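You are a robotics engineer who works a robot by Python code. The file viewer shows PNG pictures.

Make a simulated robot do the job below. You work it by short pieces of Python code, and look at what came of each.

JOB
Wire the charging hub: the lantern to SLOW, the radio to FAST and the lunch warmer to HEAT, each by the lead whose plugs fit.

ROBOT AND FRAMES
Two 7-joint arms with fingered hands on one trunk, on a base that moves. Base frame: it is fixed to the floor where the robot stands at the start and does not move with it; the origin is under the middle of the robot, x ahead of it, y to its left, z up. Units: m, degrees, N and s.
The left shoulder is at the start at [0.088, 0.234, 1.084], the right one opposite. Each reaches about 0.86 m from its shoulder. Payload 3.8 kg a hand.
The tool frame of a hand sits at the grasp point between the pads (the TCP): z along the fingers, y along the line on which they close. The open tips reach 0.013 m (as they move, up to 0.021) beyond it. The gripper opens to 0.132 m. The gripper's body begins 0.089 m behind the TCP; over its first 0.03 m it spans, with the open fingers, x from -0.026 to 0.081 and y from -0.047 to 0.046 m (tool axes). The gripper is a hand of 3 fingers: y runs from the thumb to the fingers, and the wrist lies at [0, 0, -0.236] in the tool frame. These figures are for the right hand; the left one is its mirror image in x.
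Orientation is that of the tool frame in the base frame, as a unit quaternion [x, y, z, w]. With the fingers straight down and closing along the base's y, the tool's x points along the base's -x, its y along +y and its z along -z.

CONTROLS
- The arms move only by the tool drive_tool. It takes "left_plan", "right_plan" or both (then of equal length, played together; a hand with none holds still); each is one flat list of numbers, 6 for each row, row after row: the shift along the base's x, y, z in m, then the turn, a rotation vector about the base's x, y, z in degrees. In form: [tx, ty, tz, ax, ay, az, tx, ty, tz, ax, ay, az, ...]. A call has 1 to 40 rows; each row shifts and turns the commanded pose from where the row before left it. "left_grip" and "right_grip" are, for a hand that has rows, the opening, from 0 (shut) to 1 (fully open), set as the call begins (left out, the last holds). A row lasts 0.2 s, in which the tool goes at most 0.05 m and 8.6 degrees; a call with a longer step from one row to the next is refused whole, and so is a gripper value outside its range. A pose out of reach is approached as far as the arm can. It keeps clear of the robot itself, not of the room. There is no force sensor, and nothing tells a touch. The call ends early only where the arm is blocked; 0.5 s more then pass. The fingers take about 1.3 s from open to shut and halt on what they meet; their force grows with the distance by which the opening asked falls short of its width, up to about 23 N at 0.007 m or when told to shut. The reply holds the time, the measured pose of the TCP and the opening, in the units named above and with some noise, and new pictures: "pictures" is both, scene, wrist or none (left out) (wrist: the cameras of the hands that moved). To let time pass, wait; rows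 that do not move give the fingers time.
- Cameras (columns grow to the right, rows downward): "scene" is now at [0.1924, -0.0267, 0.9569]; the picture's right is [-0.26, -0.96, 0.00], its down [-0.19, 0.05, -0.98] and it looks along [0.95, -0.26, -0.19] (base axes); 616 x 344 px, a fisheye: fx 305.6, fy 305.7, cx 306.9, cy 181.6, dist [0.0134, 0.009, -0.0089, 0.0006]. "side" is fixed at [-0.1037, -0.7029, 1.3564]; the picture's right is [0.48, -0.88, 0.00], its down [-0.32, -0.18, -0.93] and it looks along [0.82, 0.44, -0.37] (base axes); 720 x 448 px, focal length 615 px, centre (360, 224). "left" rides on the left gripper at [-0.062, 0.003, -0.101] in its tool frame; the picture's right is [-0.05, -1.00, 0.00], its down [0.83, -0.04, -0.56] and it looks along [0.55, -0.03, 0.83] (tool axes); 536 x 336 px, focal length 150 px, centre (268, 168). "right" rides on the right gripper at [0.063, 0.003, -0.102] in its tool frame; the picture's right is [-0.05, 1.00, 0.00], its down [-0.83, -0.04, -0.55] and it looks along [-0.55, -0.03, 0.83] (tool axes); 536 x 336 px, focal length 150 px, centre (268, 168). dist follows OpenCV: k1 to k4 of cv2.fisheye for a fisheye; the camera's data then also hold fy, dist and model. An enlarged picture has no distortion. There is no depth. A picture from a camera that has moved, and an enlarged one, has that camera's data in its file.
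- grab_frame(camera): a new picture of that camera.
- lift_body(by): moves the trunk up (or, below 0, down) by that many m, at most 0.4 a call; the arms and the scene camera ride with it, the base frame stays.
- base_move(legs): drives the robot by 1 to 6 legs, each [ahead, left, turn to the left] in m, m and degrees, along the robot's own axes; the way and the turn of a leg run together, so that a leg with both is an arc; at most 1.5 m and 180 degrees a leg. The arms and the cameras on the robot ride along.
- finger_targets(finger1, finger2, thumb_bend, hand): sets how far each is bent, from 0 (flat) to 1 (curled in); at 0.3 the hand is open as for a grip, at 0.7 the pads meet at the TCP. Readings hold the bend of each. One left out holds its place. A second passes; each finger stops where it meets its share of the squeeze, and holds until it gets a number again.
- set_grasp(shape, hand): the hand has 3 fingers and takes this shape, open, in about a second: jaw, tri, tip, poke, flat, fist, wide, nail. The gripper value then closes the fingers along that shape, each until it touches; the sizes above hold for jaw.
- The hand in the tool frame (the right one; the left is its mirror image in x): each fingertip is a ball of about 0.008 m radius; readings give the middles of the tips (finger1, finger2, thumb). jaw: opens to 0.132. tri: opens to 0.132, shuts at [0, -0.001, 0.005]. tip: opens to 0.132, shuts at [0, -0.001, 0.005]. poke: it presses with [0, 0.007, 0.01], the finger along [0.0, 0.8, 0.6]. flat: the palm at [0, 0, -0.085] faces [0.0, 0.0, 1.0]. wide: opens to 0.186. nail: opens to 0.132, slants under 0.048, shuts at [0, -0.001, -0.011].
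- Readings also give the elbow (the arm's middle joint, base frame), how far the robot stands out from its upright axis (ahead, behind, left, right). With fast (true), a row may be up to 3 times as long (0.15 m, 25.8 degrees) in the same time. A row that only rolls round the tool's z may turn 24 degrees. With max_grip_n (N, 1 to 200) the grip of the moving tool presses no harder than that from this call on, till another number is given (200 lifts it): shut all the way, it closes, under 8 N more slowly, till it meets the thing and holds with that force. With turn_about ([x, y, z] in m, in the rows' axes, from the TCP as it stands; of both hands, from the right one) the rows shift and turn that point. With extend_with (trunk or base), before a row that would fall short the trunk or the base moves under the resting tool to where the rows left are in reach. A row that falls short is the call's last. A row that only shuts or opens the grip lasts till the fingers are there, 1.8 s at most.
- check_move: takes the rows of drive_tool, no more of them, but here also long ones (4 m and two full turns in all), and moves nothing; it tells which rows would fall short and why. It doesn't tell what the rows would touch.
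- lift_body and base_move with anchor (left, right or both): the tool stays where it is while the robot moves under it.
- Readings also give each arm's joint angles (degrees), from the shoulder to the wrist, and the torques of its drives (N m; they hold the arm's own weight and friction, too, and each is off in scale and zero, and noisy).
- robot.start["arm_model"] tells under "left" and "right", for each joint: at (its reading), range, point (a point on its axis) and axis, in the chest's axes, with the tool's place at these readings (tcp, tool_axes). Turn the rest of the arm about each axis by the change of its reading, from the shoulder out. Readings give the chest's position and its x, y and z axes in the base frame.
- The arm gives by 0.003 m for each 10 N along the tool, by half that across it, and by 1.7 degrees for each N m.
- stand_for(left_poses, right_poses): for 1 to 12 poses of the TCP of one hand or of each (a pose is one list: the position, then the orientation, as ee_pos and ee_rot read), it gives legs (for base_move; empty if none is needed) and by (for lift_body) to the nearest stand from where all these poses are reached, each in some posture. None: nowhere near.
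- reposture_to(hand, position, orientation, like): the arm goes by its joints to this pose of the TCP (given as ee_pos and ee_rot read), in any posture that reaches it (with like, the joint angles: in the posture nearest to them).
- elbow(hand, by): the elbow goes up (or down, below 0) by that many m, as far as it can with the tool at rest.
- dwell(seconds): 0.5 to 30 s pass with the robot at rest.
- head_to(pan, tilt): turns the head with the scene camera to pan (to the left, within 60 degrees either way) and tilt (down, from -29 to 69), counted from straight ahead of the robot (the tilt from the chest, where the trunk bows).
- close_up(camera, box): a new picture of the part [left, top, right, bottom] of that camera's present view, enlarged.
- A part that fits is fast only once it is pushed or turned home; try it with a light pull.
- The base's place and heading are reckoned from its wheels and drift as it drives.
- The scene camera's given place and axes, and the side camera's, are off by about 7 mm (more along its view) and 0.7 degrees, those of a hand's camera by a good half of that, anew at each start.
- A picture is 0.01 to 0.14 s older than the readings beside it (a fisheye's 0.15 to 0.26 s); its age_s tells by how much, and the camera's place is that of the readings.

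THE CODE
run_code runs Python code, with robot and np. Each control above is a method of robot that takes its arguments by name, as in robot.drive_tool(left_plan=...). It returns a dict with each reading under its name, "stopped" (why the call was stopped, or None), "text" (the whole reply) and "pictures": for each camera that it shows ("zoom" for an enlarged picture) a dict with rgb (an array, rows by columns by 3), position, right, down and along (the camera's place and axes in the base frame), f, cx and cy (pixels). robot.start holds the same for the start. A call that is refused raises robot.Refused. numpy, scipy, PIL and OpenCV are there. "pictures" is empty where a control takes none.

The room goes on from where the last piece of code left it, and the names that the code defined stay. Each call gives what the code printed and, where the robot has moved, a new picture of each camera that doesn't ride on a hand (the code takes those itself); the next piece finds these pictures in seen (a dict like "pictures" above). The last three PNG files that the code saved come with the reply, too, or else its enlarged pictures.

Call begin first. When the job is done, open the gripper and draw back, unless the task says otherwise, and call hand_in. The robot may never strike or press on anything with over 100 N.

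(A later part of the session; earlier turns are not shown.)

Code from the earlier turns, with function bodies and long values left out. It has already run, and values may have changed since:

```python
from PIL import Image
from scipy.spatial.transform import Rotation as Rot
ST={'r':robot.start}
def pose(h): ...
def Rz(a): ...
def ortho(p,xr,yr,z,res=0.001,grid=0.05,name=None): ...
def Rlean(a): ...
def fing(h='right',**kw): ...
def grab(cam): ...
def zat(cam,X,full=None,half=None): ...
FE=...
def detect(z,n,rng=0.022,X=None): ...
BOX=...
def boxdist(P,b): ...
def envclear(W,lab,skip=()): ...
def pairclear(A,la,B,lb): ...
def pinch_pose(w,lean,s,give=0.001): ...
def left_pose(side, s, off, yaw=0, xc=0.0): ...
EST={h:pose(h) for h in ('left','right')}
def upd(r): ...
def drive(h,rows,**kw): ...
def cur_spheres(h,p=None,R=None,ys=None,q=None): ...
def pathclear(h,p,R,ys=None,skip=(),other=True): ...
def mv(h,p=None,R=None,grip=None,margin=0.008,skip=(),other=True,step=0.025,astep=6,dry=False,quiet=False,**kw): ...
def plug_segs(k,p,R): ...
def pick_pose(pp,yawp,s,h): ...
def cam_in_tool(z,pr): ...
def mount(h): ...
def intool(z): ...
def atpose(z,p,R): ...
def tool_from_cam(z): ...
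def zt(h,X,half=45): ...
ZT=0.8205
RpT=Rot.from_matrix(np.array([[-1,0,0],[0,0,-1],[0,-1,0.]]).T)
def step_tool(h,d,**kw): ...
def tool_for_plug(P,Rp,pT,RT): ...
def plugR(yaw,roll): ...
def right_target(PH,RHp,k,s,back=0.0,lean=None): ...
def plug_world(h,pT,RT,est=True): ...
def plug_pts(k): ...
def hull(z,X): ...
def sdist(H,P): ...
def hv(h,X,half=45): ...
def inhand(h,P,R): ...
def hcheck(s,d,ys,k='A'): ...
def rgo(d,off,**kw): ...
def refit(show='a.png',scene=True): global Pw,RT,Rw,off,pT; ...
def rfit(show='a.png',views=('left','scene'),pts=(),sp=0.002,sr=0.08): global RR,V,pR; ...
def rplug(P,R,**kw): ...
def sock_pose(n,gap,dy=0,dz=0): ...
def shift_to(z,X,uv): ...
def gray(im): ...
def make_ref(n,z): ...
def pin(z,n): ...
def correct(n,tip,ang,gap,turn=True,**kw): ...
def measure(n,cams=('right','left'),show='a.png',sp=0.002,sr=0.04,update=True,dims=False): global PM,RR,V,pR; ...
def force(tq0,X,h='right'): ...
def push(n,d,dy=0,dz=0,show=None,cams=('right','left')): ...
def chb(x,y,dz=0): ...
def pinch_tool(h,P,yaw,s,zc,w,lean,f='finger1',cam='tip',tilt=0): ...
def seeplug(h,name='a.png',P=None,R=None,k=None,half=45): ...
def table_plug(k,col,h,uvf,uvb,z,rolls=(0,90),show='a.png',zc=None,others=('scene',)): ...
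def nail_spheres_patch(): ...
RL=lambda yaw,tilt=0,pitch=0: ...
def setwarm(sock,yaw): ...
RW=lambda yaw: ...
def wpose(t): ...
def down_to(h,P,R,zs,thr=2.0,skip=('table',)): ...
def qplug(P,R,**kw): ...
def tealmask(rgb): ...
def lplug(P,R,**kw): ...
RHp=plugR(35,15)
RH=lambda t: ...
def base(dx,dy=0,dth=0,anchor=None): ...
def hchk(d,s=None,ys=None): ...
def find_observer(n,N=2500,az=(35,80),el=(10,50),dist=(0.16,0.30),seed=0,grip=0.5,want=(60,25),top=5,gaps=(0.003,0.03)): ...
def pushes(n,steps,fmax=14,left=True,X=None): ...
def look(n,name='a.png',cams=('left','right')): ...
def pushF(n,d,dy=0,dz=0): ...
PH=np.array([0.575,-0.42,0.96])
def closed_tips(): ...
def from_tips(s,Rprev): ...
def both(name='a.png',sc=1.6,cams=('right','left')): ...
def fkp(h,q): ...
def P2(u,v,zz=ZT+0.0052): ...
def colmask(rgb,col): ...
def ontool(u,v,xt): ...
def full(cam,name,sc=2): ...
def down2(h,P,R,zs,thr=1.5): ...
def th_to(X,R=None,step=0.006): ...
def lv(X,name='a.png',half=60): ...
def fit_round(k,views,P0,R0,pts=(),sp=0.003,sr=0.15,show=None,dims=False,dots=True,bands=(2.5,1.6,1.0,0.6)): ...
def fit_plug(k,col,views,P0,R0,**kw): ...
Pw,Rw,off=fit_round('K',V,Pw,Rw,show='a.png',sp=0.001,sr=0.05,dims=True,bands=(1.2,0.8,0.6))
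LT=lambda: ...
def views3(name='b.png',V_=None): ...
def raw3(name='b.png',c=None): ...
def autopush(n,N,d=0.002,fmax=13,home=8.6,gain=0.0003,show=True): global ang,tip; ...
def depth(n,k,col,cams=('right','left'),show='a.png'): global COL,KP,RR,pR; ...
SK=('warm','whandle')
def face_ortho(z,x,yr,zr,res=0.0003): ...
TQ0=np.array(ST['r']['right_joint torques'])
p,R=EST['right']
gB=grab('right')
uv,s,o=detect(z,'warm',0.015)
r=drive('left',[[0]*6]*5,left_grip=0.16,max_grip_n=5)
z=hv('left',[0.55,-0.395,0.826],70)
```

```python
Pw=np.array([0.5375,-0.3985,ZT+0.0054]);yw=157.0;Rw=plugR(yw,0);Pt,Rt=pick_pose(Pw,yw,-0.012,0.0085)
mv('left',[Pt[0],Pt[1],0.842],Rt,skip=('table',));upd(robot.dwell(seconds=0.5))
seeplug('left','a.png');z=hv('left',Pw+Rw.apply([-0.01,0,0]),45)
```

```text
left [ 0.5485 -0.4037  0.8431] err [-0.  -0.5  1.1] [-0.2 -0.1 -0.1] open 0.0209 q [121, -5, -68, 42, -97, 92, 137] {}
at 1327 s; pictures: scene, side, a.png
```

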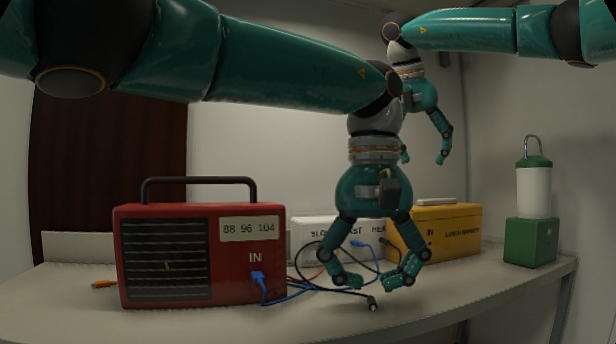

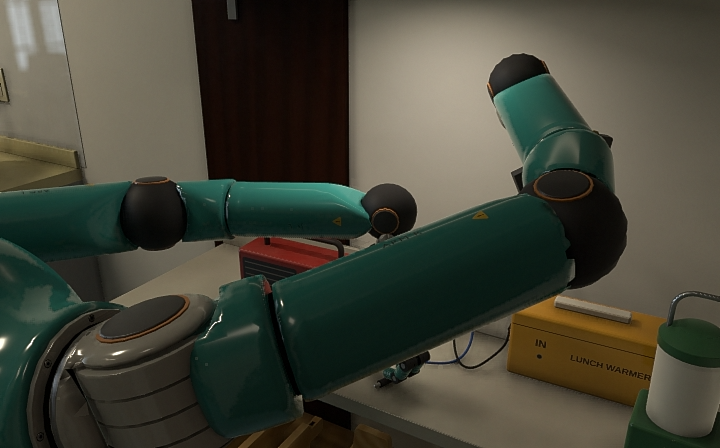

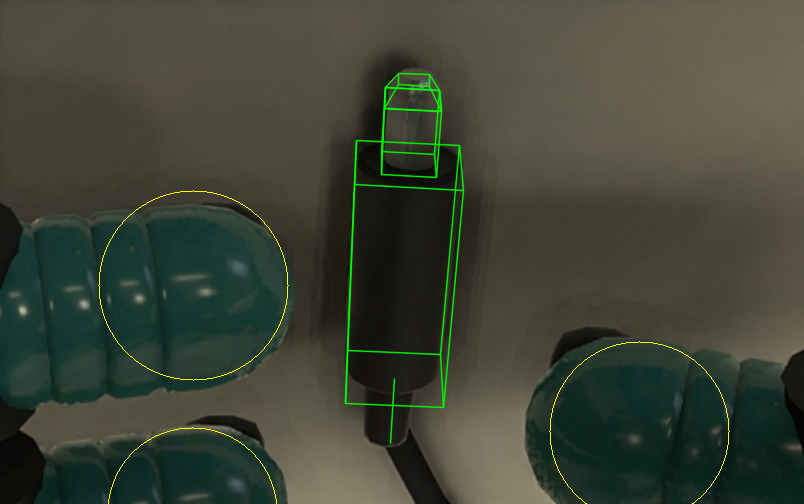

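```python
Pt,Rt=pick_pose(Pw,yw,-0.012,0.0085);Pt+=Rw.apply([0,0.001,0])
down2('left',Pt,Rt,[0.83,0.824,0.820,0.8185,0.8175,0.8165,0.8155,0.8145],thr=2.0)
pT,RT=inhand('left',Pw,Rw)
r=drive('left',[[0]*6],left_grip=0.0,max_grip_n=5);r=upd(robot.dwell(seconds=0.7));print(r['left_opening'],(np.array(r['left_fingertips'])*1000).round(1).tolist(),r['left_ee_pos'])
r=drive('left',[[0,0,0.008,0,0,0]]*4);r=upd(robot.dwell(seconds=0.5));print(r['left_opening'])
pT=np.array([-0.012,-0.002,-0.0085]);RT=RpT;Pw,Rw=plug_world('left',pT,RT)
P_,R_,_=fit_plug('K','black',[(hv('left',Pw+Rw.apply([-0.01,0,0]),45),0)],Pw,Rw,show='a.png',sp=0.0012,sr=0.04);pT,RT=inhand('left',P_,R_);print(pT*1000,(RpT.inv()*RT).as_rotvec(degrees=True))
```

```text
0.824 [0.5478, -0.4043, 0.8248] [0. 0. 0.]
   0.82 [0.5485, -0.4037, 0.82] [ 0.1 -0.1  0.8]
   0.8185 [0.5487, -0.4046, 0.8173] [ 0.2 -0.2  0.2]
   0.8175 [0.5477, -0.4046, 0.8175] [ 0.  -0.2  1. ]
   0.8165 [0.5484, -0.404, 0.8164] [-0.1 -0.5 -2.3]
0.0078 [[-12.1, 11.2, -10.8], [12.1, 10.4, -11.4], [-0.1, -12.8, -12.6]] [0.5481, -0.4043, 0.8161]
0.0077
[-11.8034  -1.2527  -8.2206] [-0.0002  1.4339  0.8386]
at 1336 s; pictures: scene, side, a.png
```

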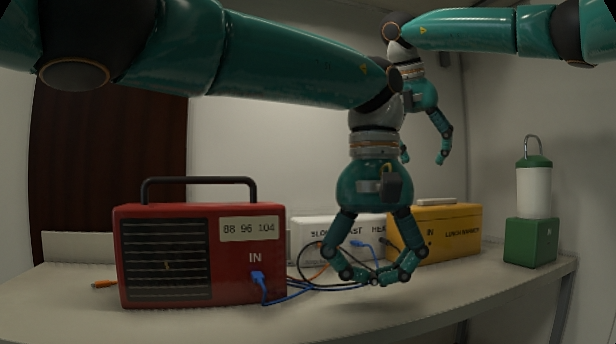

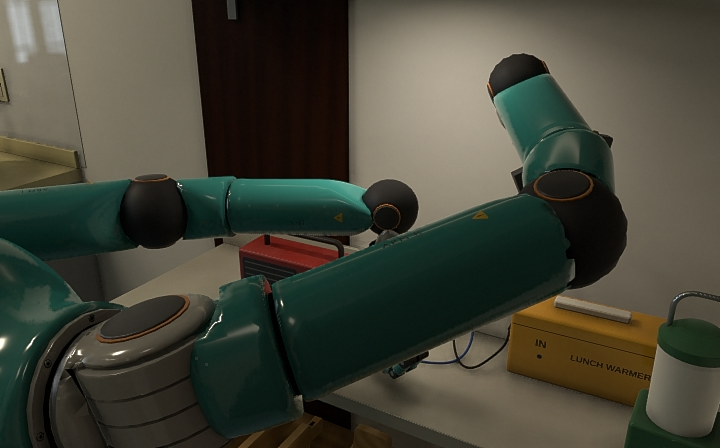

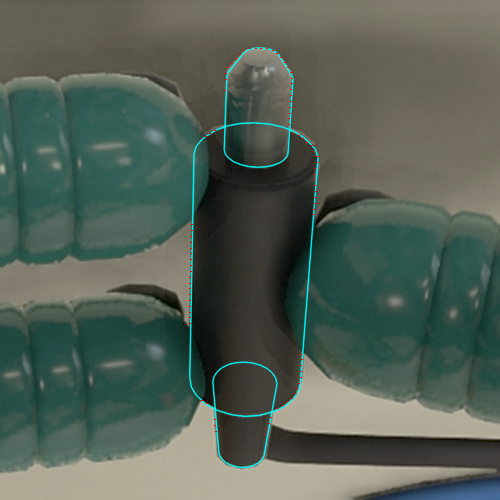

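```python
lplug([0.545,-0.385,0.95],plugR(140,80),step=0.015,astep=4,quiet=True)
lplug([0.57,-0.40,0.98],plugR(85,72),step=0.015,astep=5,quiet=True)
lplug([0.585,-0.42,0.98],plugR(35,50),step=0.015,astep=5)
upd(robot.dwell(seconds=0.5));both('b.png',1.5)
W,lab,q=cur_spheres('right')
for t in (0.3,0.6,1):
    W2=W.copy();W2[:,:3]-=np.array([0.128,0.015,0])*t;B,lb,_=cur_spheres('left');print(t,{k:(round(v[0]*1000),v[1]) for k,v in envclear(W2,lab).items() if v[0]<0.06},pairclear(W2,lab,B,lb)[:1])
```

```text
left [ 0.5763 -0.4304  0.9734] err [-1.2 -0.3  0.6] [-0.2 -0.1  0.2] open 0.0072 q [121, 20, -67, 86, -111, 66, 39] {}
0.3 {} [(np.float64(106.1), ('cam', 'th'))]
0.6 {} [(np.float64(106.5), ('cam', 'th'))]
1 {} [(np.float64(121.6), ('th', 'th'))]
at 1344 s; pictures: scene, side, b.png
```

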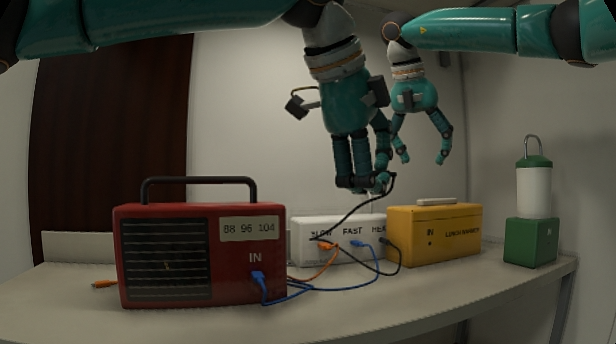

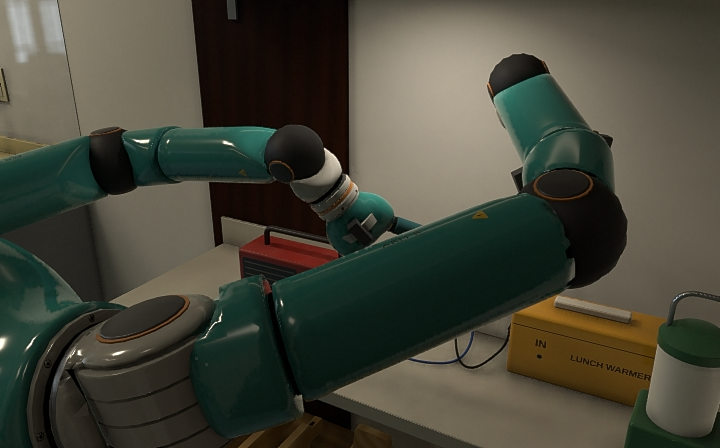

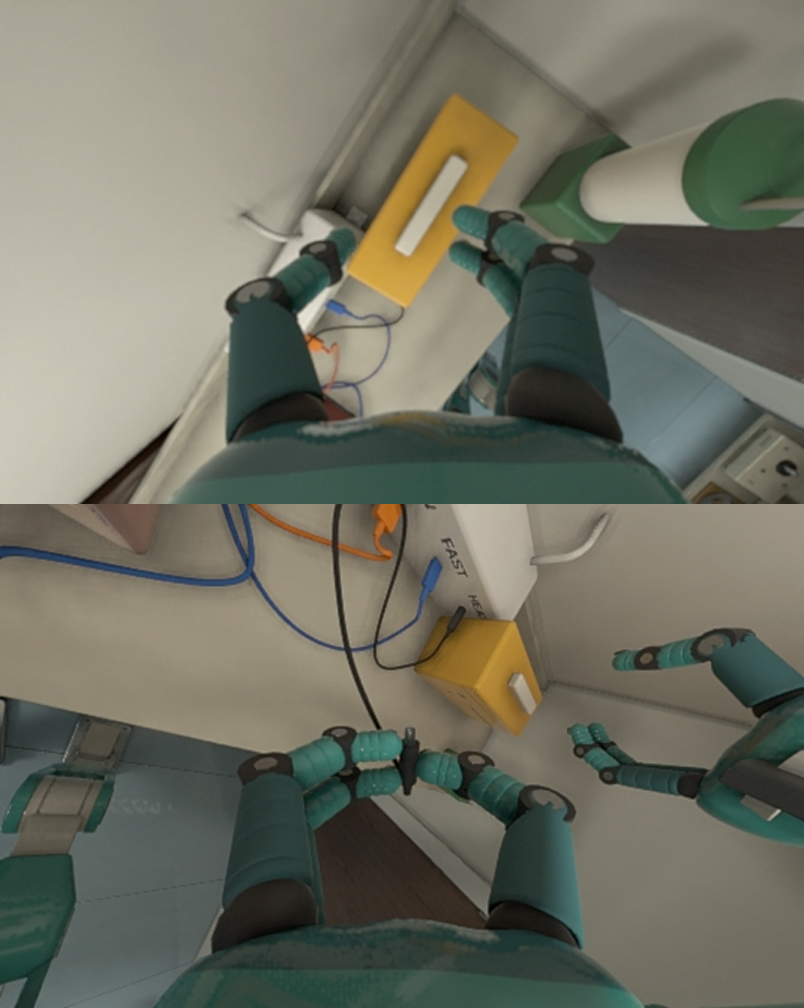

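```python
base(-0.128,-0.017,0,anchor='left')
lplug(PH,RHp,step=0.02,astep=5)
mv('right',[0.62,-0.56,1.04],Rz(5)*Rlean(55),quiet=True);print(ST['r']['right_joint angles'],ST['r']['right_elbow']);upd(robot.elbow(hand='right',by=-0.07))
SP=-0.0195
P_,R_=right_target(PH,RHp,'K',SP,0.06);mv('right',P_+[0,-0.03,0.04],R_,quiet=True,margin=0.0);mv('right',P_+[0,-0.005,0.012],R_,margin=0.0)
r=drive('right',[[0]*6],right_grip=0.4,max_grip_n=200)
fing(finger1=0.585,finger2=0.45,thumb_bend=0.625);fing(finger1=0.585,finger2=0.45,thumb_bend=0.625)
V,T=refit();V,T=refit();print(ST['r']['left_opening'],(LT()*1000).round(1).tolist())
for s in (-0.018,-0.019,-0.020,-0.021): print(s,(np.linalg.norm(LT()-[s,0.013,0],axis=1)*1000).round(1))
both('b.png',1.5)
```

```text
base [-0.0596, -0.1973, 0.3] [0.684, 0.28, 0.309, 0.528] L [0.5792, -0.4303, 0.9725] R [0.5744, -0.6284, 1.0201]
left [ 0.5677 -0.433   0.9585] err [-1.8 -0.1  2.1] [ 0.1 -0.2 -0.3] open 0.0063 q [97, 24, -60, 84, -148, 31, 38] {}
[105.7, 95.3, -68.4, 103.1, -109.7, 47.5, -47.9] [0.1679, -0.7179, 1.1511]
right [ 0.5124 -0.4737  0.9976] err [-1.3 -0.3 -1.8] [-0.1 -0.1 -0.1] open 0.0529 q [38, 100, -7, 113, -62, 30, -67] {}
right bend [0.58, 0.45, 0.62] tips [[11.4, 28.0, 4.6], [-11.2, 49.0, 5.5], [-0.2, -22.3, 4.4]]
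right bend [0.58, 0.45, 0.62] tips [[11.4, 28.0, 4.6], [-11.2, 49.0, 5.5], [-0.2, -22.3, 4.4]]
in left [-12.1  -1.7  -6.9] [-0.   1.2 -0.3] offs [[-0.0, 0.0, -0.0], [1.2, -0.9, -0.0], [0.6, 1.0, 0.7]]
right tips in plug frame [[-77.3, -30.3, 34.7], [-91.4, -38.6, 8.5], [-71.8, 19.7, 46.2]]
in left [-12.   -1.7  -6.7] [-0.   1.2 -0.4] offs [[-0.0, 0.0, -0.0], [1.3, -1.1, -0.2], [0.6, 0.8, 0.6]]
right tips in plug frame [[-77.2, -30.3, 34.6], [-91.2, -38.7, 8.4], [-71.7, 19.7, 46.1]]
0.0058 [[0.6, 3.8, -11.8], [-23.4, 3.9, -11.9], [-12.0, 5.8, 11.5]]
-0.018 [23.8 15.9 14.8]
-0.019 [24.6 15.6 15.3]
-0.02 [25.4 15.4 15.7]
-0.021 [26.2 15.2 16.3]
at 1359 s; pictures: scene, side, a.png, b.png
```

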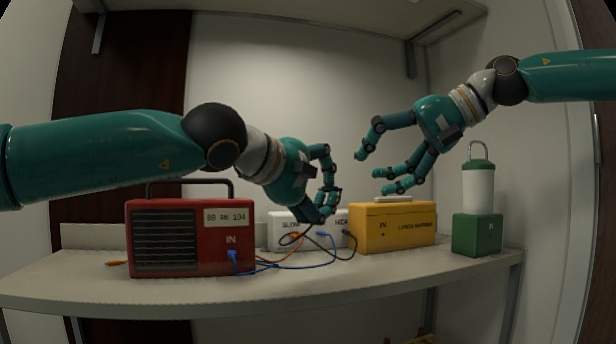

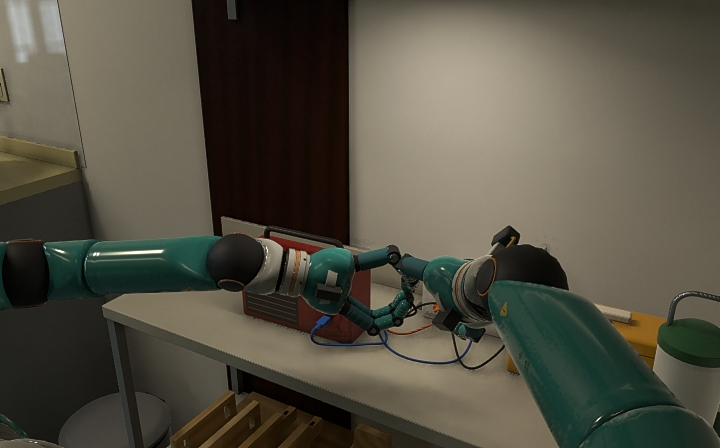

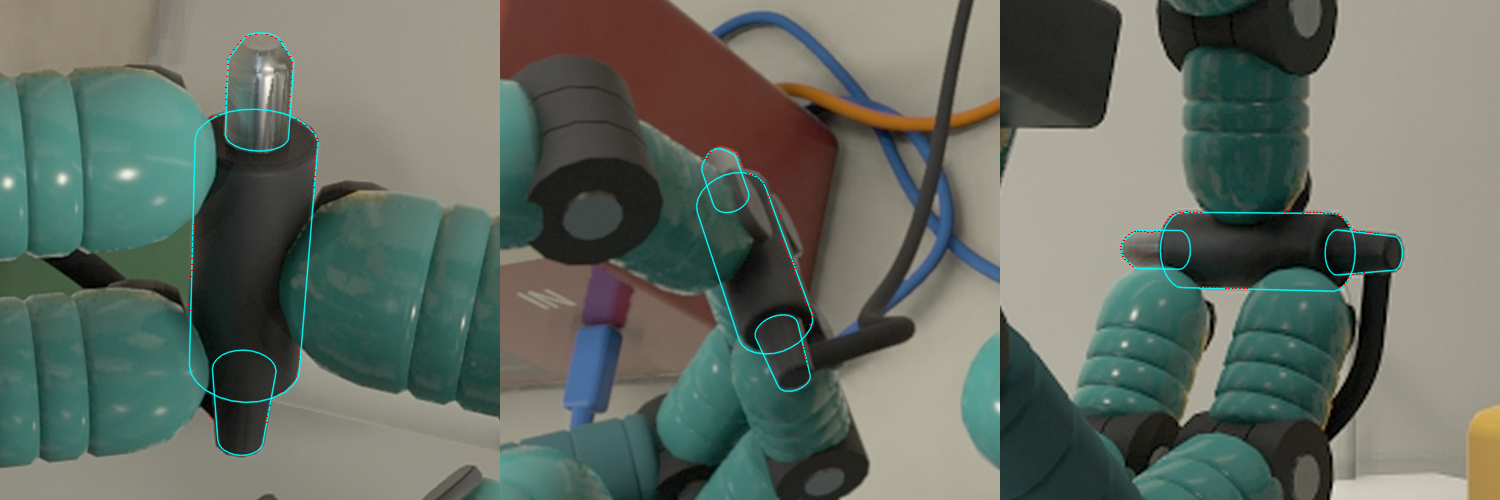

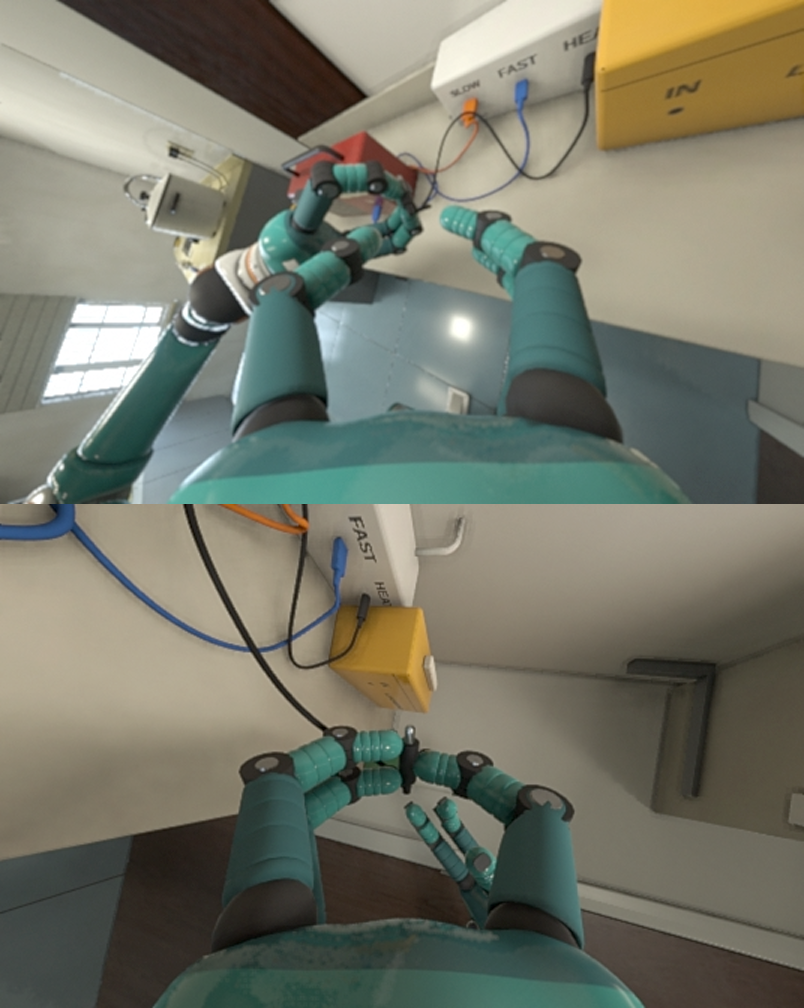

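```python
SP=-0.0197
rgo((-0.028,0,0.026),off[1],quiet=True);rgo((-0.012,0,0.018),off[1],quiet=True);upd(robot.dwell(seconds=0.5));V,T=refit(show='c.png')
rgo((-0.004,0.0,0.008),off[1],quiet=True);rgo((0,-0.001,0.0003),off[1]);upd(robot.dwell(seconds=0.5))
V,T=refit();closed_tips();views3();print(ST['r']['left_opening'])
```

```text
in left [-11.9  -1.7  -6.5] [-0.   1.2 -0.3] offs [[-0.0, 0.0, -0.0], [1.0, -0.6, 0.0], [0.4, 0.7, 0.6]]
right tips in plug frame [[-35.5, -26.3, 11.1], [-49.6, -34.4, -15.2], [-29.0, 23.6, 22.6]]
right [ 0.5515 -0.4337  0.9577] err [ 0.1 -0.1 -1.4] [-0.1 -0.1 -0.1] open 0.0364 q [58, 87, -26, 111, -87, 33, -50] {}
in left [-11.9  -2.   -6.8] [0.  0.2 3.5] offs [[-0.0, -0.0, -0.0], [1.1, -0.5, -0.5], [0.0, 0.6, 0.6]]
right tips in plug frame [[-25.6, -27.1, -7.6], [-40.7, -34.2, -33.6], [-15.7, 22.2, 3.7]]
closed F1 [-20.3 -11.5  -0.5] thumb [-19.4  11.5  -1.2] gaps 15.6 10.7
0.0054
at 1364 s; pictures: scene, side, c.png, a.png, b.png
```

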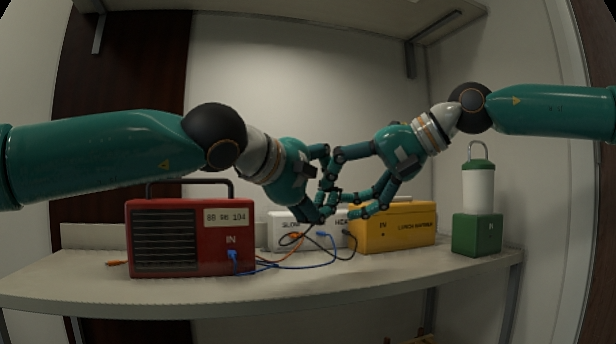

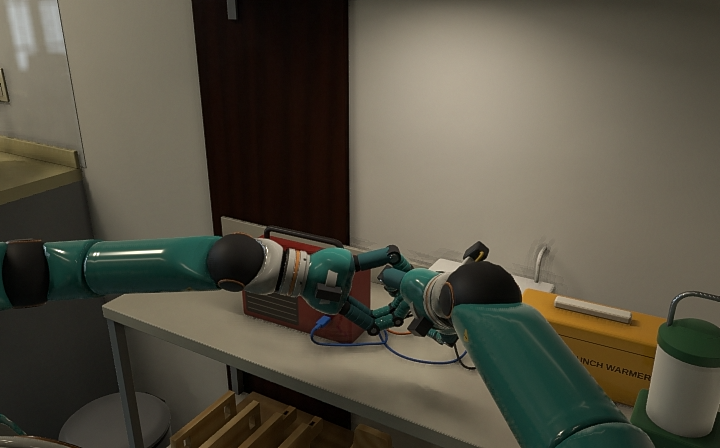

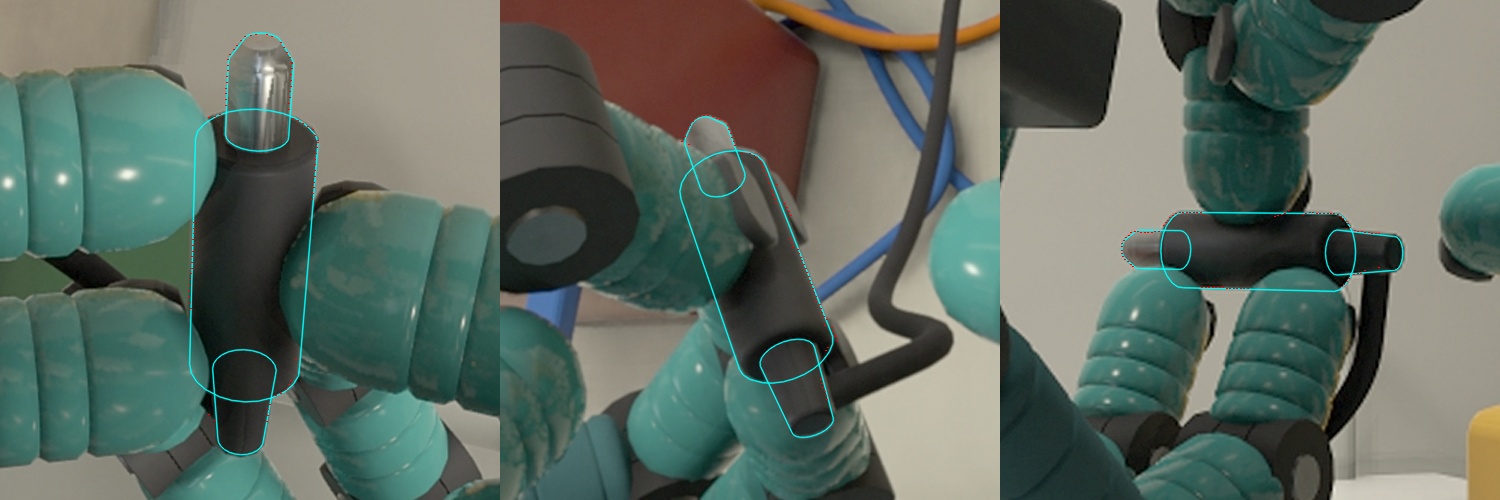

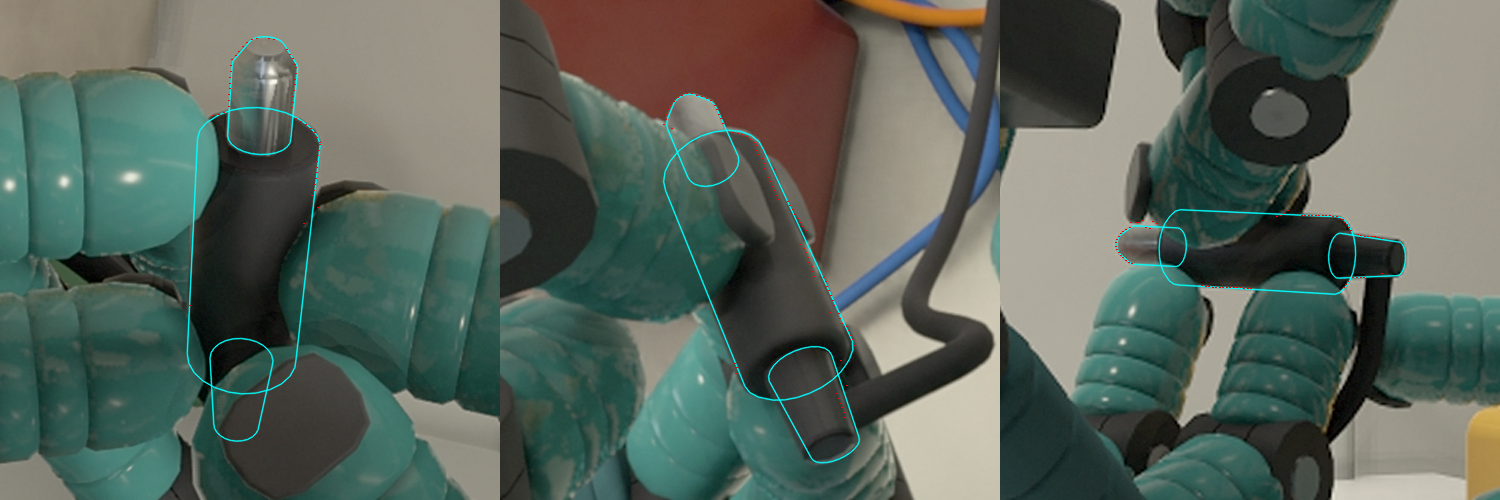

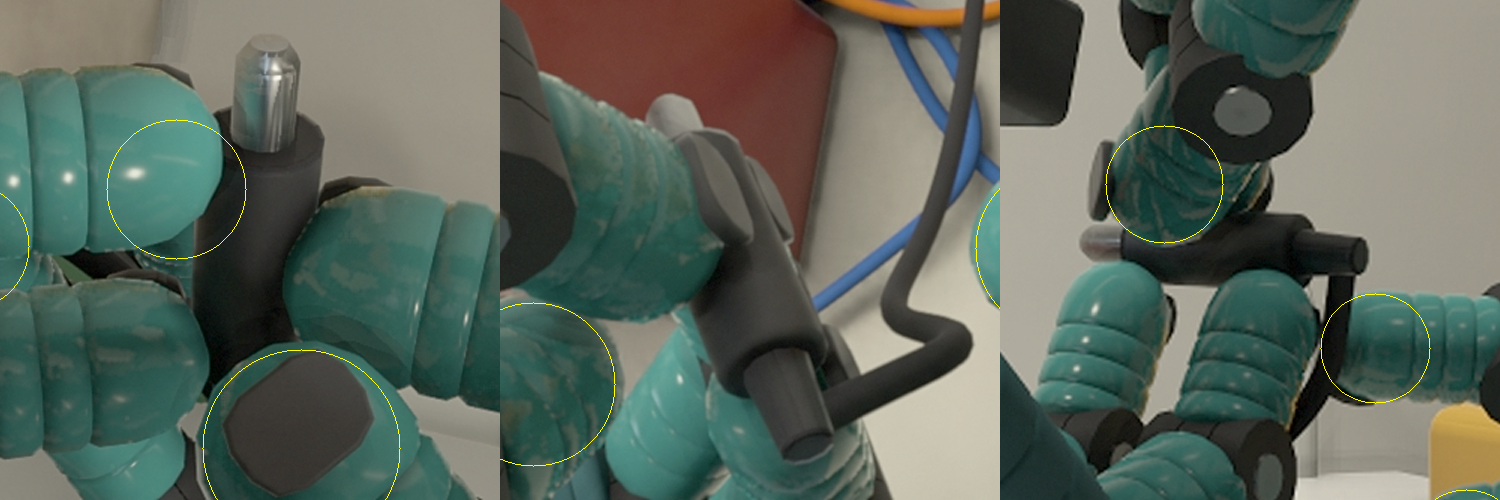

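```python
drive('right',[list(Rw.apply([0.0,0.0,-0.0001]))+[0,0,0]])
fing(finger1=0.665,thumb_bend=0.66);V,T=refit(show=None);closed_tips()
fing(finger1=0.69,thumb_bend=0.685);V,T=refit(show='c.png');closed_tips();views3('b.png')
```

```text
right bend [0.66, 0.45, 0.66] tips [[11.7, 15.2, 5.9], [-11.2, 49.0, 5.5], [0.0, -16.3, 4.8]]
in left [-11.7  -2.   -6.4] [0.  1.1 2.6] offs [[-0.0, 0.0, -0.0], [1.1, 0.0, 0.3], [-0.3, 0.6, 0.7]]
right tips in plug frame [[-19.7, -15.7, -2.6], [-39.1, -34.0, -33.6], [-16.7, 17.5, 1.7]]
closed F1 [-18.3 -11.5  -0.7] thumb [-18.6  11.5  -1.1] gaps 4.2 5.9
right bend [0.69, 0.45, 0.67] tips [[11.7, 9.3, 4.5], [-11.2, 49.0, 5.5], [0.9, -13.5, 3.4]]
in left [-11.6  -2.   -6.2] [-0.   1.5  1.1] offs [[-0.0, 0.0, 0.0], [1.3, -0.3, -0.5], [-0.2, 0.6, 0.4]]
right tips in plug frame [[-18.9, -11.5, -0.3], [-37.8, -35.5, -34.5], [-18.7, 13.7, 1.1]]
closed F1 [-18.9 -11.5  -0.4] thumb [-19.3  11.5   0.1] gaps -0.1 2.2
at 1366 s; pictures: scene, side, c.png, b.png
```

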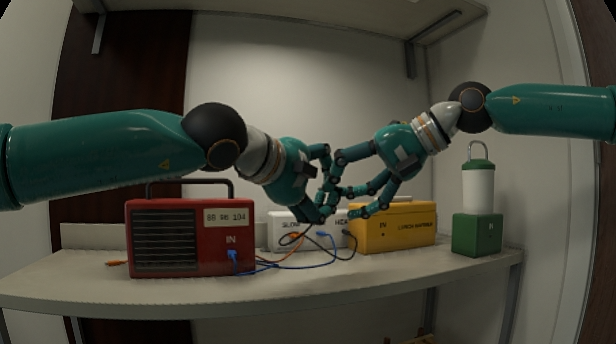

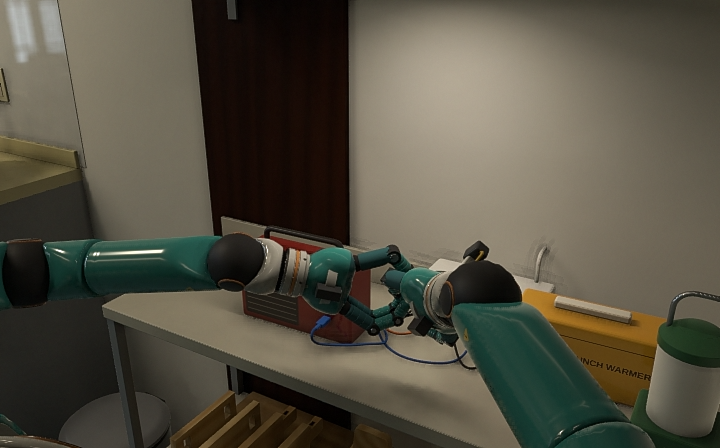

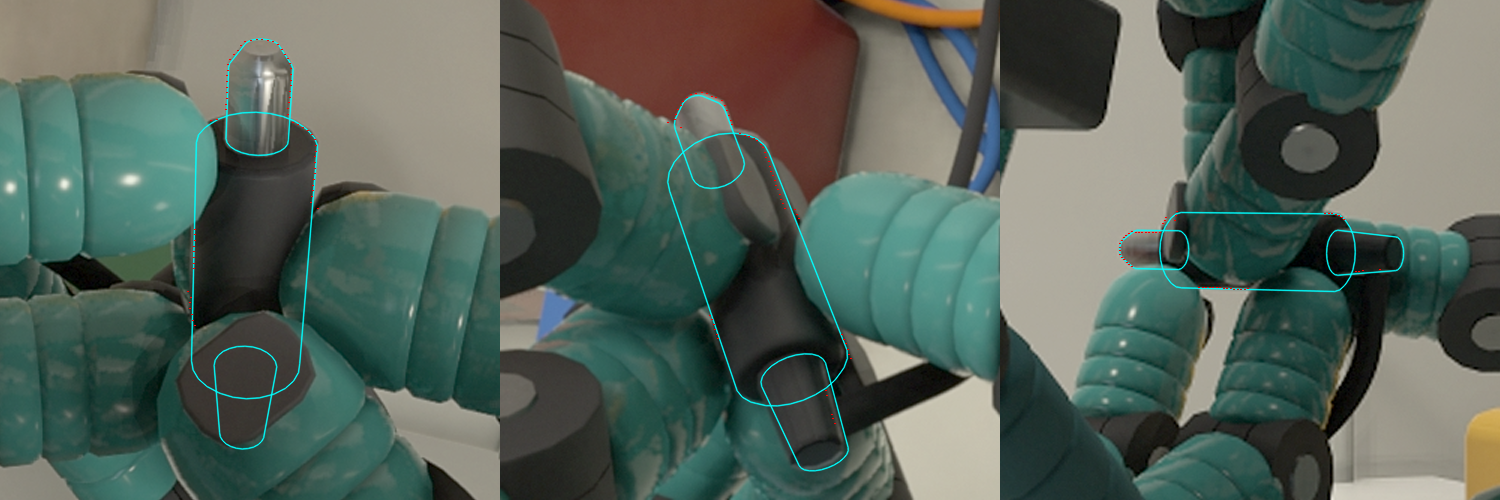

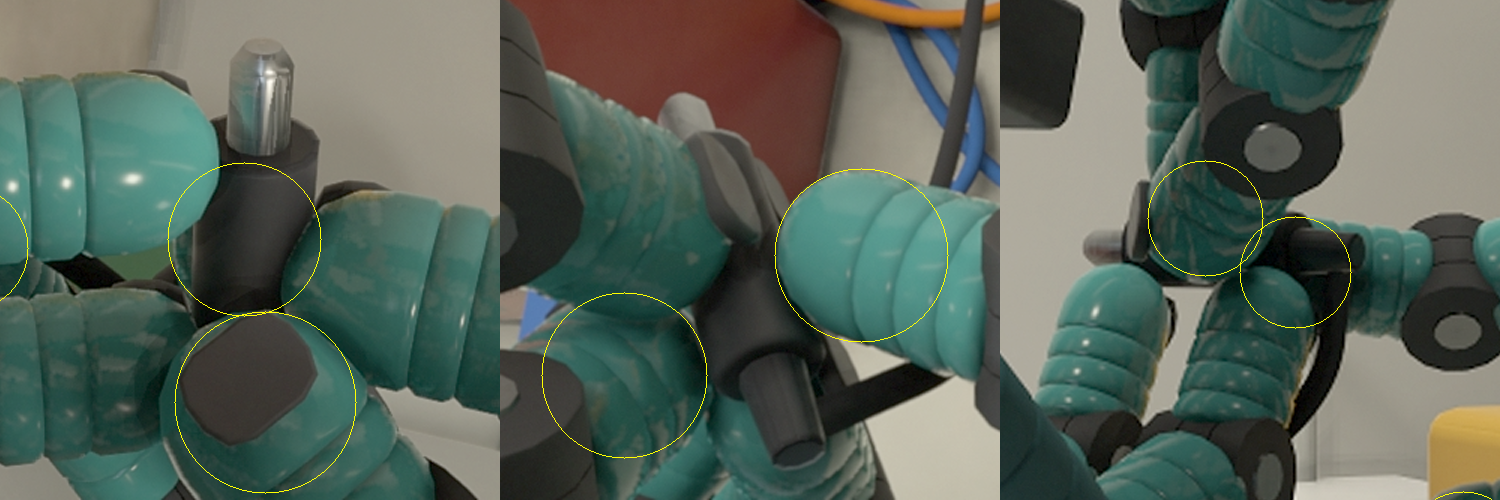

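```python
drive('right',[list(Rw.apply([-0.0003,0.0,-0.0007]))+[0,0,0]])
fing(finger1=0.80,thumb_bend=0.728);V,T=refit(show='a.png');views3('b.png');print(ST['r']['left_opening'])
```

```text
right bend [0.66, 0.45, 0.73] tips [[12.0, 14.0, 7.2], [-11.2, 49.0, 5.5], [0.5, -4.0, 1.9]]
in left [-11.1  -1.8  -6. ] [ 0.1 -2.6  6.5] offs [[0.0, 0.0, 0.0], [-0.5, -0.4, -0.5], [0.7, 1.4, 1.2]]
right tips in plug frame [[-20.5, -12.8, -2.3], [-44.7, -30.4, -31.8], [-23.3, 9.0, -0.9]]
0.0051
at 1368 s; pictures: scene, side, a.png, b.png
```

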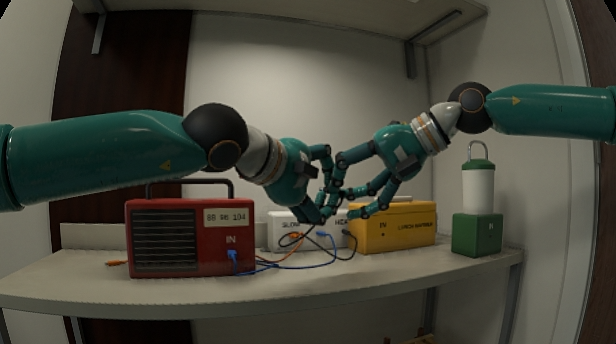

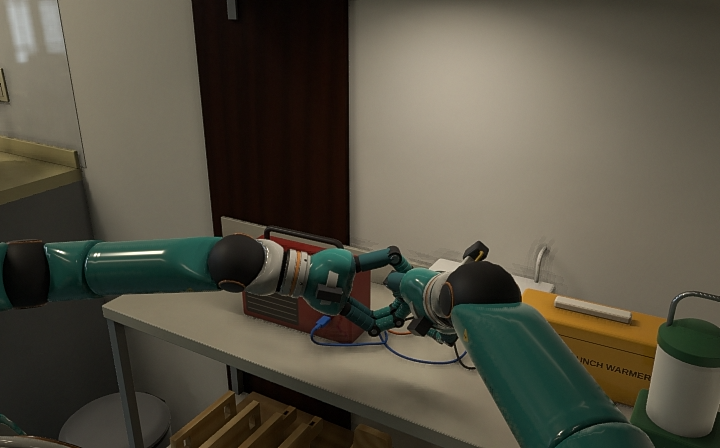

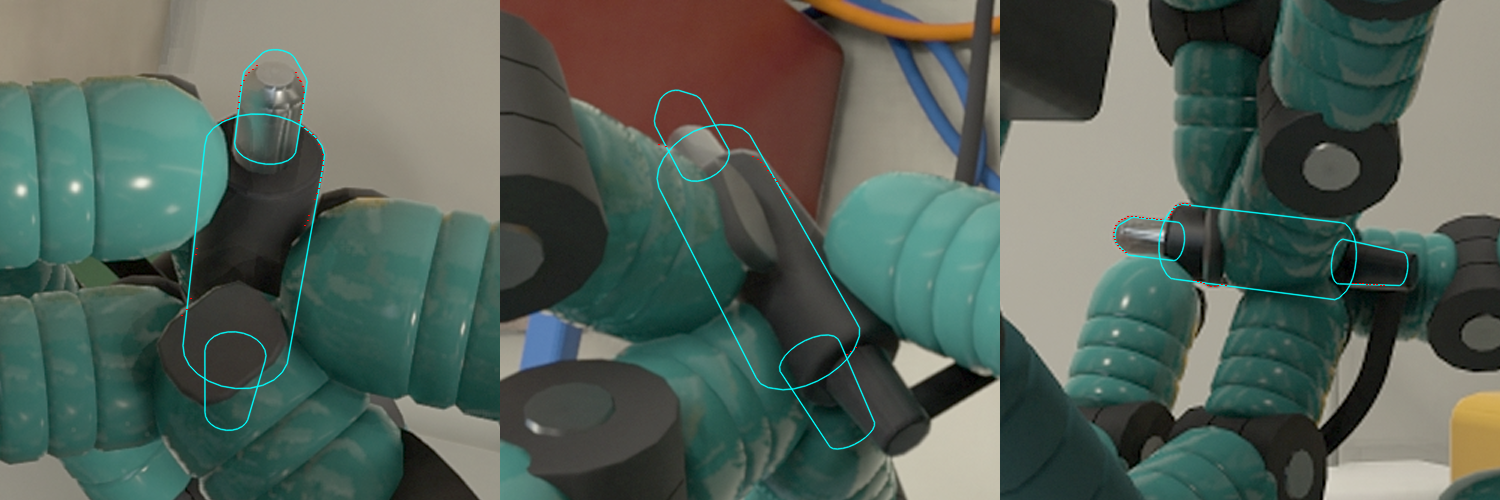

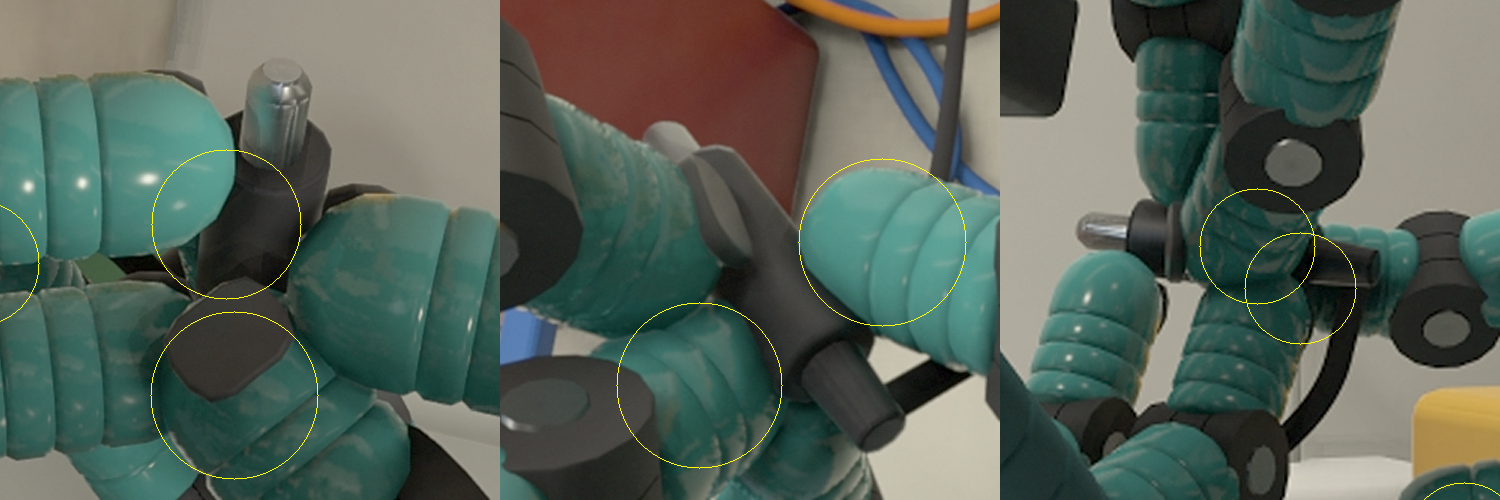

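```python
fing(finger1=0.80);fing(thumb_bend=0.712);r=fing(finger1=0.80)
if r['right_fingertips'][0][1]>0.0105: fing(thumb_bend=0.70);r=fing(finger1=0.80)
pT=np.array([-0.0116,-0.002,-0.0063]);RT=RpT*Rot.from_rotvec([0,0.5,2.5],degrees=True)
V,T=refit(show=None);V,T=refit();views3()
```

```text
right bend [0.68, 0.45, 0.7] tips [[12.5, 10.9, 4.4], [-11.2, 49.0, 5.5], [0.0, -9.4, 4.0]]
right bend [0.68, 0.45, 0.69] tips [[12.5, 10.9, 4.4], [-11.2, 49.0, 5.5], [0.0, -9.4, 3.5]]
right bend [0.68, 0.45, 0.7] tips [[12.5, 10.9, 4.4], [-11.2, 49.0, 5.5], [-0.1, -7.9, 2.6]]
right bend [0.71, 0.45, 0.69] tips [[11.8, 6.5, 4.2], [-11.2, 49.0, 5.5], [-0.1, -12.7, 5.1]]
right bend [0.68, 0.45, 0.7] tips [[12.2, 11.0, 5.2], [-11.2, 49.0, 5.5], [-0.5, -8.4, 3.4]]
in left [-11.2  -1.7  -5.2] [-0.   0.8  1.1] offs [[-0.0, 0.0, -0.0], [1.2, 0.8, 0.8], [-0.2, -0.3, 0.9]]
right tips in plug frame [[-17.9, -11.0, 0.3], [-37.6, -33.3, -33.0], [-19.9, 12.1, -0.7]]
in left [-10.7  -1.8  -4.3] [-0.   1.1  1. ] offs [[-0.0, 0.0, -0.0], [1.4, 0.1, 0.4], [0.4, 1.4, 0.8]]
right tips in plug frame [[-17.6, -11.0, -0.1], [-37.1, -33.2, -33.5], [-19.7, 12.2, -1.2]]
at 1373 s; pictures: scene, side, a.png, b.png
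```

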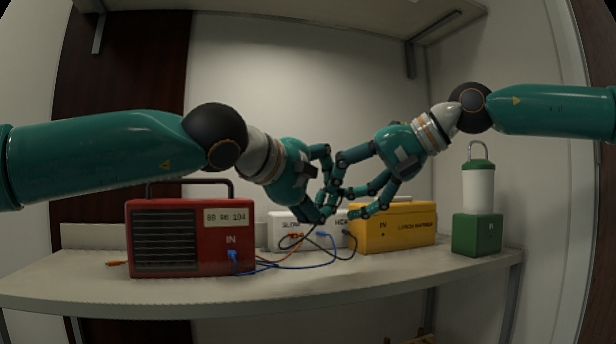

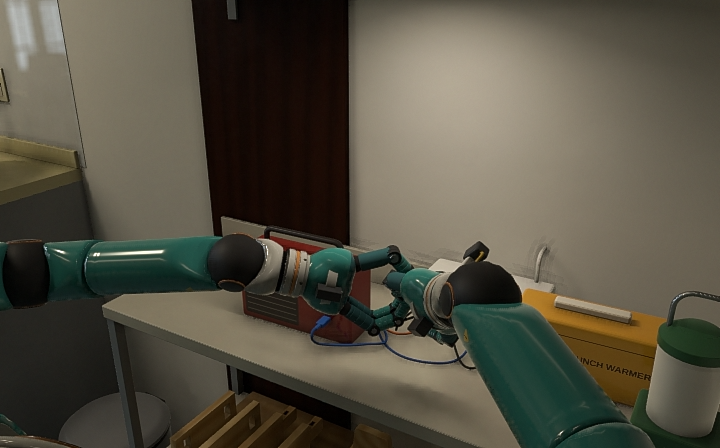

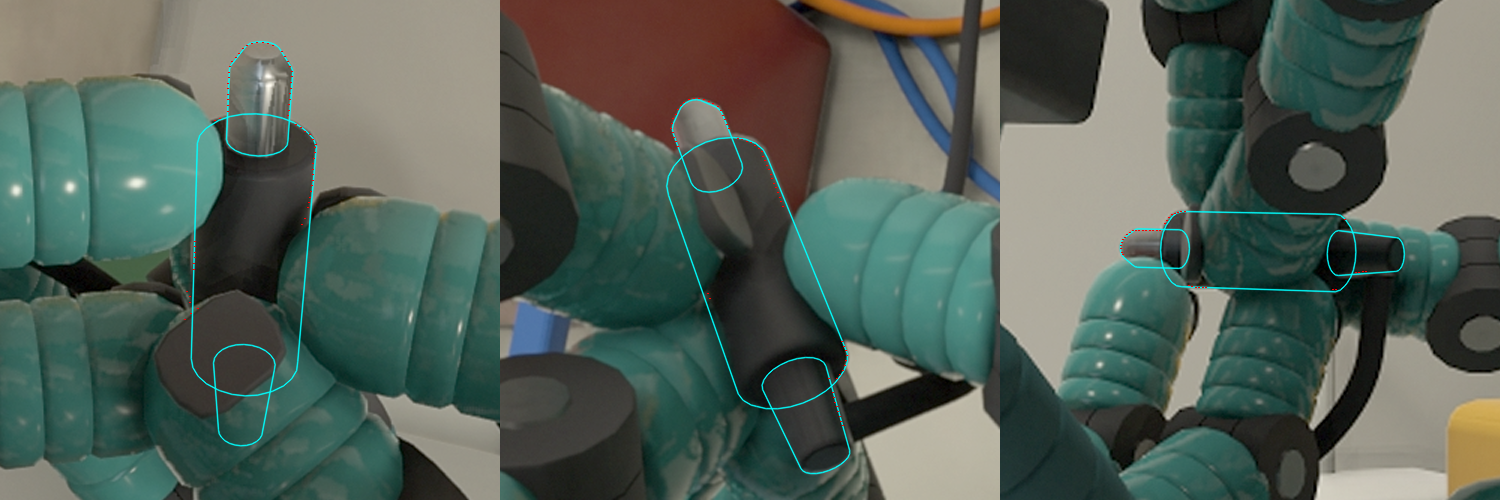

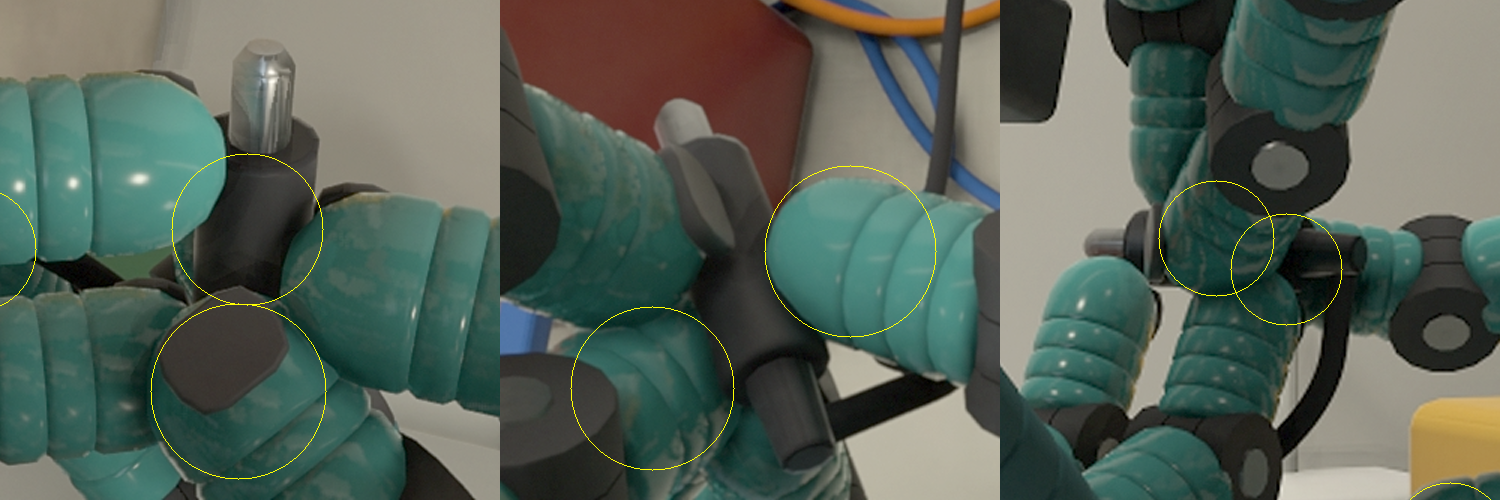

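```python
pR,RR=inhand('right',Pw-off[1],Rw)
r=drive('left',[[0]*6]*3,left_grip=0.12);print(r['left_opening'],(np.array(r['right_fingertips'])*1000).round(1).tolist())
rfit('c.png')
r=drive('left',[[0]*6]*4,left_grip=0.34)
p,R=EST['left'];d=R.apply([-0.25,0,-1]);d/=np.linalg.norm(d);drive('left',[list(d*0.008)+[0,0,0]]*3+[list(R.apply([0,0,-0.012])+[0,0,0.004])+[0,0,0]]*4);r=upd(robot.dwell(seconds=0.5))
rfit('a.png');rfit('a.png');T=np.array(r['right_fingertips']);print('sep',np.linalg.norm(T[0]-T[2])*1000,(T*1000).round(1).tolist())
OB=find_observer('warm',N=3000,want=(60,28),el=(10,50),dist=(0.16,0.34))
```

```text
0.0154 [[12.2, 11.0, 5.2], [-11.2, 49.0, 5.5], [0.0, -7.2, 3.9]]
in right [12.71 -4.11 19.91] rot vs nominal [1.1 3.3 6.7] offs [[0.0, -0.0, -0.0], [-1.0, 0.7, 0.6], [0.2, 0.9, 0.9]]
tips in plug frame [[-18.0, -10.9, -0.1], [-37.8, -31.2, -34.7], [-17.4, 11.0, -1.5]]
in right [12.69 -4.22 20.36] rot vs nominal [1.1 3.3 7.4] offs [[0.0, -0.0, 0.0], [-0.9, 0.2, -0.8], [0.4, 1.2, 0.5]]
tips in plug frame [[-18.6, -10.7, 0.0], [-38.6, -30.7, -34.5], [-17.7, 11.1, -1.4]]
in right [12.7  -4.21 20.31] rot vs nominal [1.1 3.3 7.4] offs [[0.0, -0.0, 0.0], [-1.0, 0.3, -0.8], [0.3, 1.2, 0.6]]
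tips in plug frame [[-18.6, -10.7, -0.0], [-38.5, -30.7, -34.6], [-17.7, 11.2, -1.4]]
sep 21.949259668608416 [[12.2, 11.0, 5.2], [-11.2, 49.0, 5.5], [0.0, -7.2, 3.9]]
0.244 [ 0.604 -0.5    0.863] z [ 0.42 -0.86 -0.3 ] x [-0.07  0.3  -0.95] [ 112.    9.  -94.   44. -156.   -5.  -22.] az/el/d 61 26 0.209
0.253 [ 0.608 -0.525  0.904] z [ 0.54 -0.8  -0.28] x [-0.82 -0.57  0.05] [ 106.    4.  -70.   45. -133.   13.   32.] az/el/d 74 18 0.205
0.273 [ 0.564 -0.489  0.907] z [ 0.59 -0.46 -0.66] x [-0.63 -0.78 -0.03] [ 112.    3.  -61.   57. -138.   60.   42.] az/el/d 60 26 0.258
0.275 [ 0.552 -0.498  0.876] z [ 0.15 -0.92 -0.37] x [-0.    0.38 -0.93] [ 120.   11. -109.   47. -156.  -23.  -12.] az/el/d 54 28 0.232
0.276 [ 0.595 -0.506  0.911] z [ 0.88 -0.4  -0.24] x [-0.41 -0.91  0.02] [ 130.   -5. -113.   53. -154.   48.  117.] az/el/d 56 17 0.237
at 1378 s; pictures: scene, side, c.png, a.png
```

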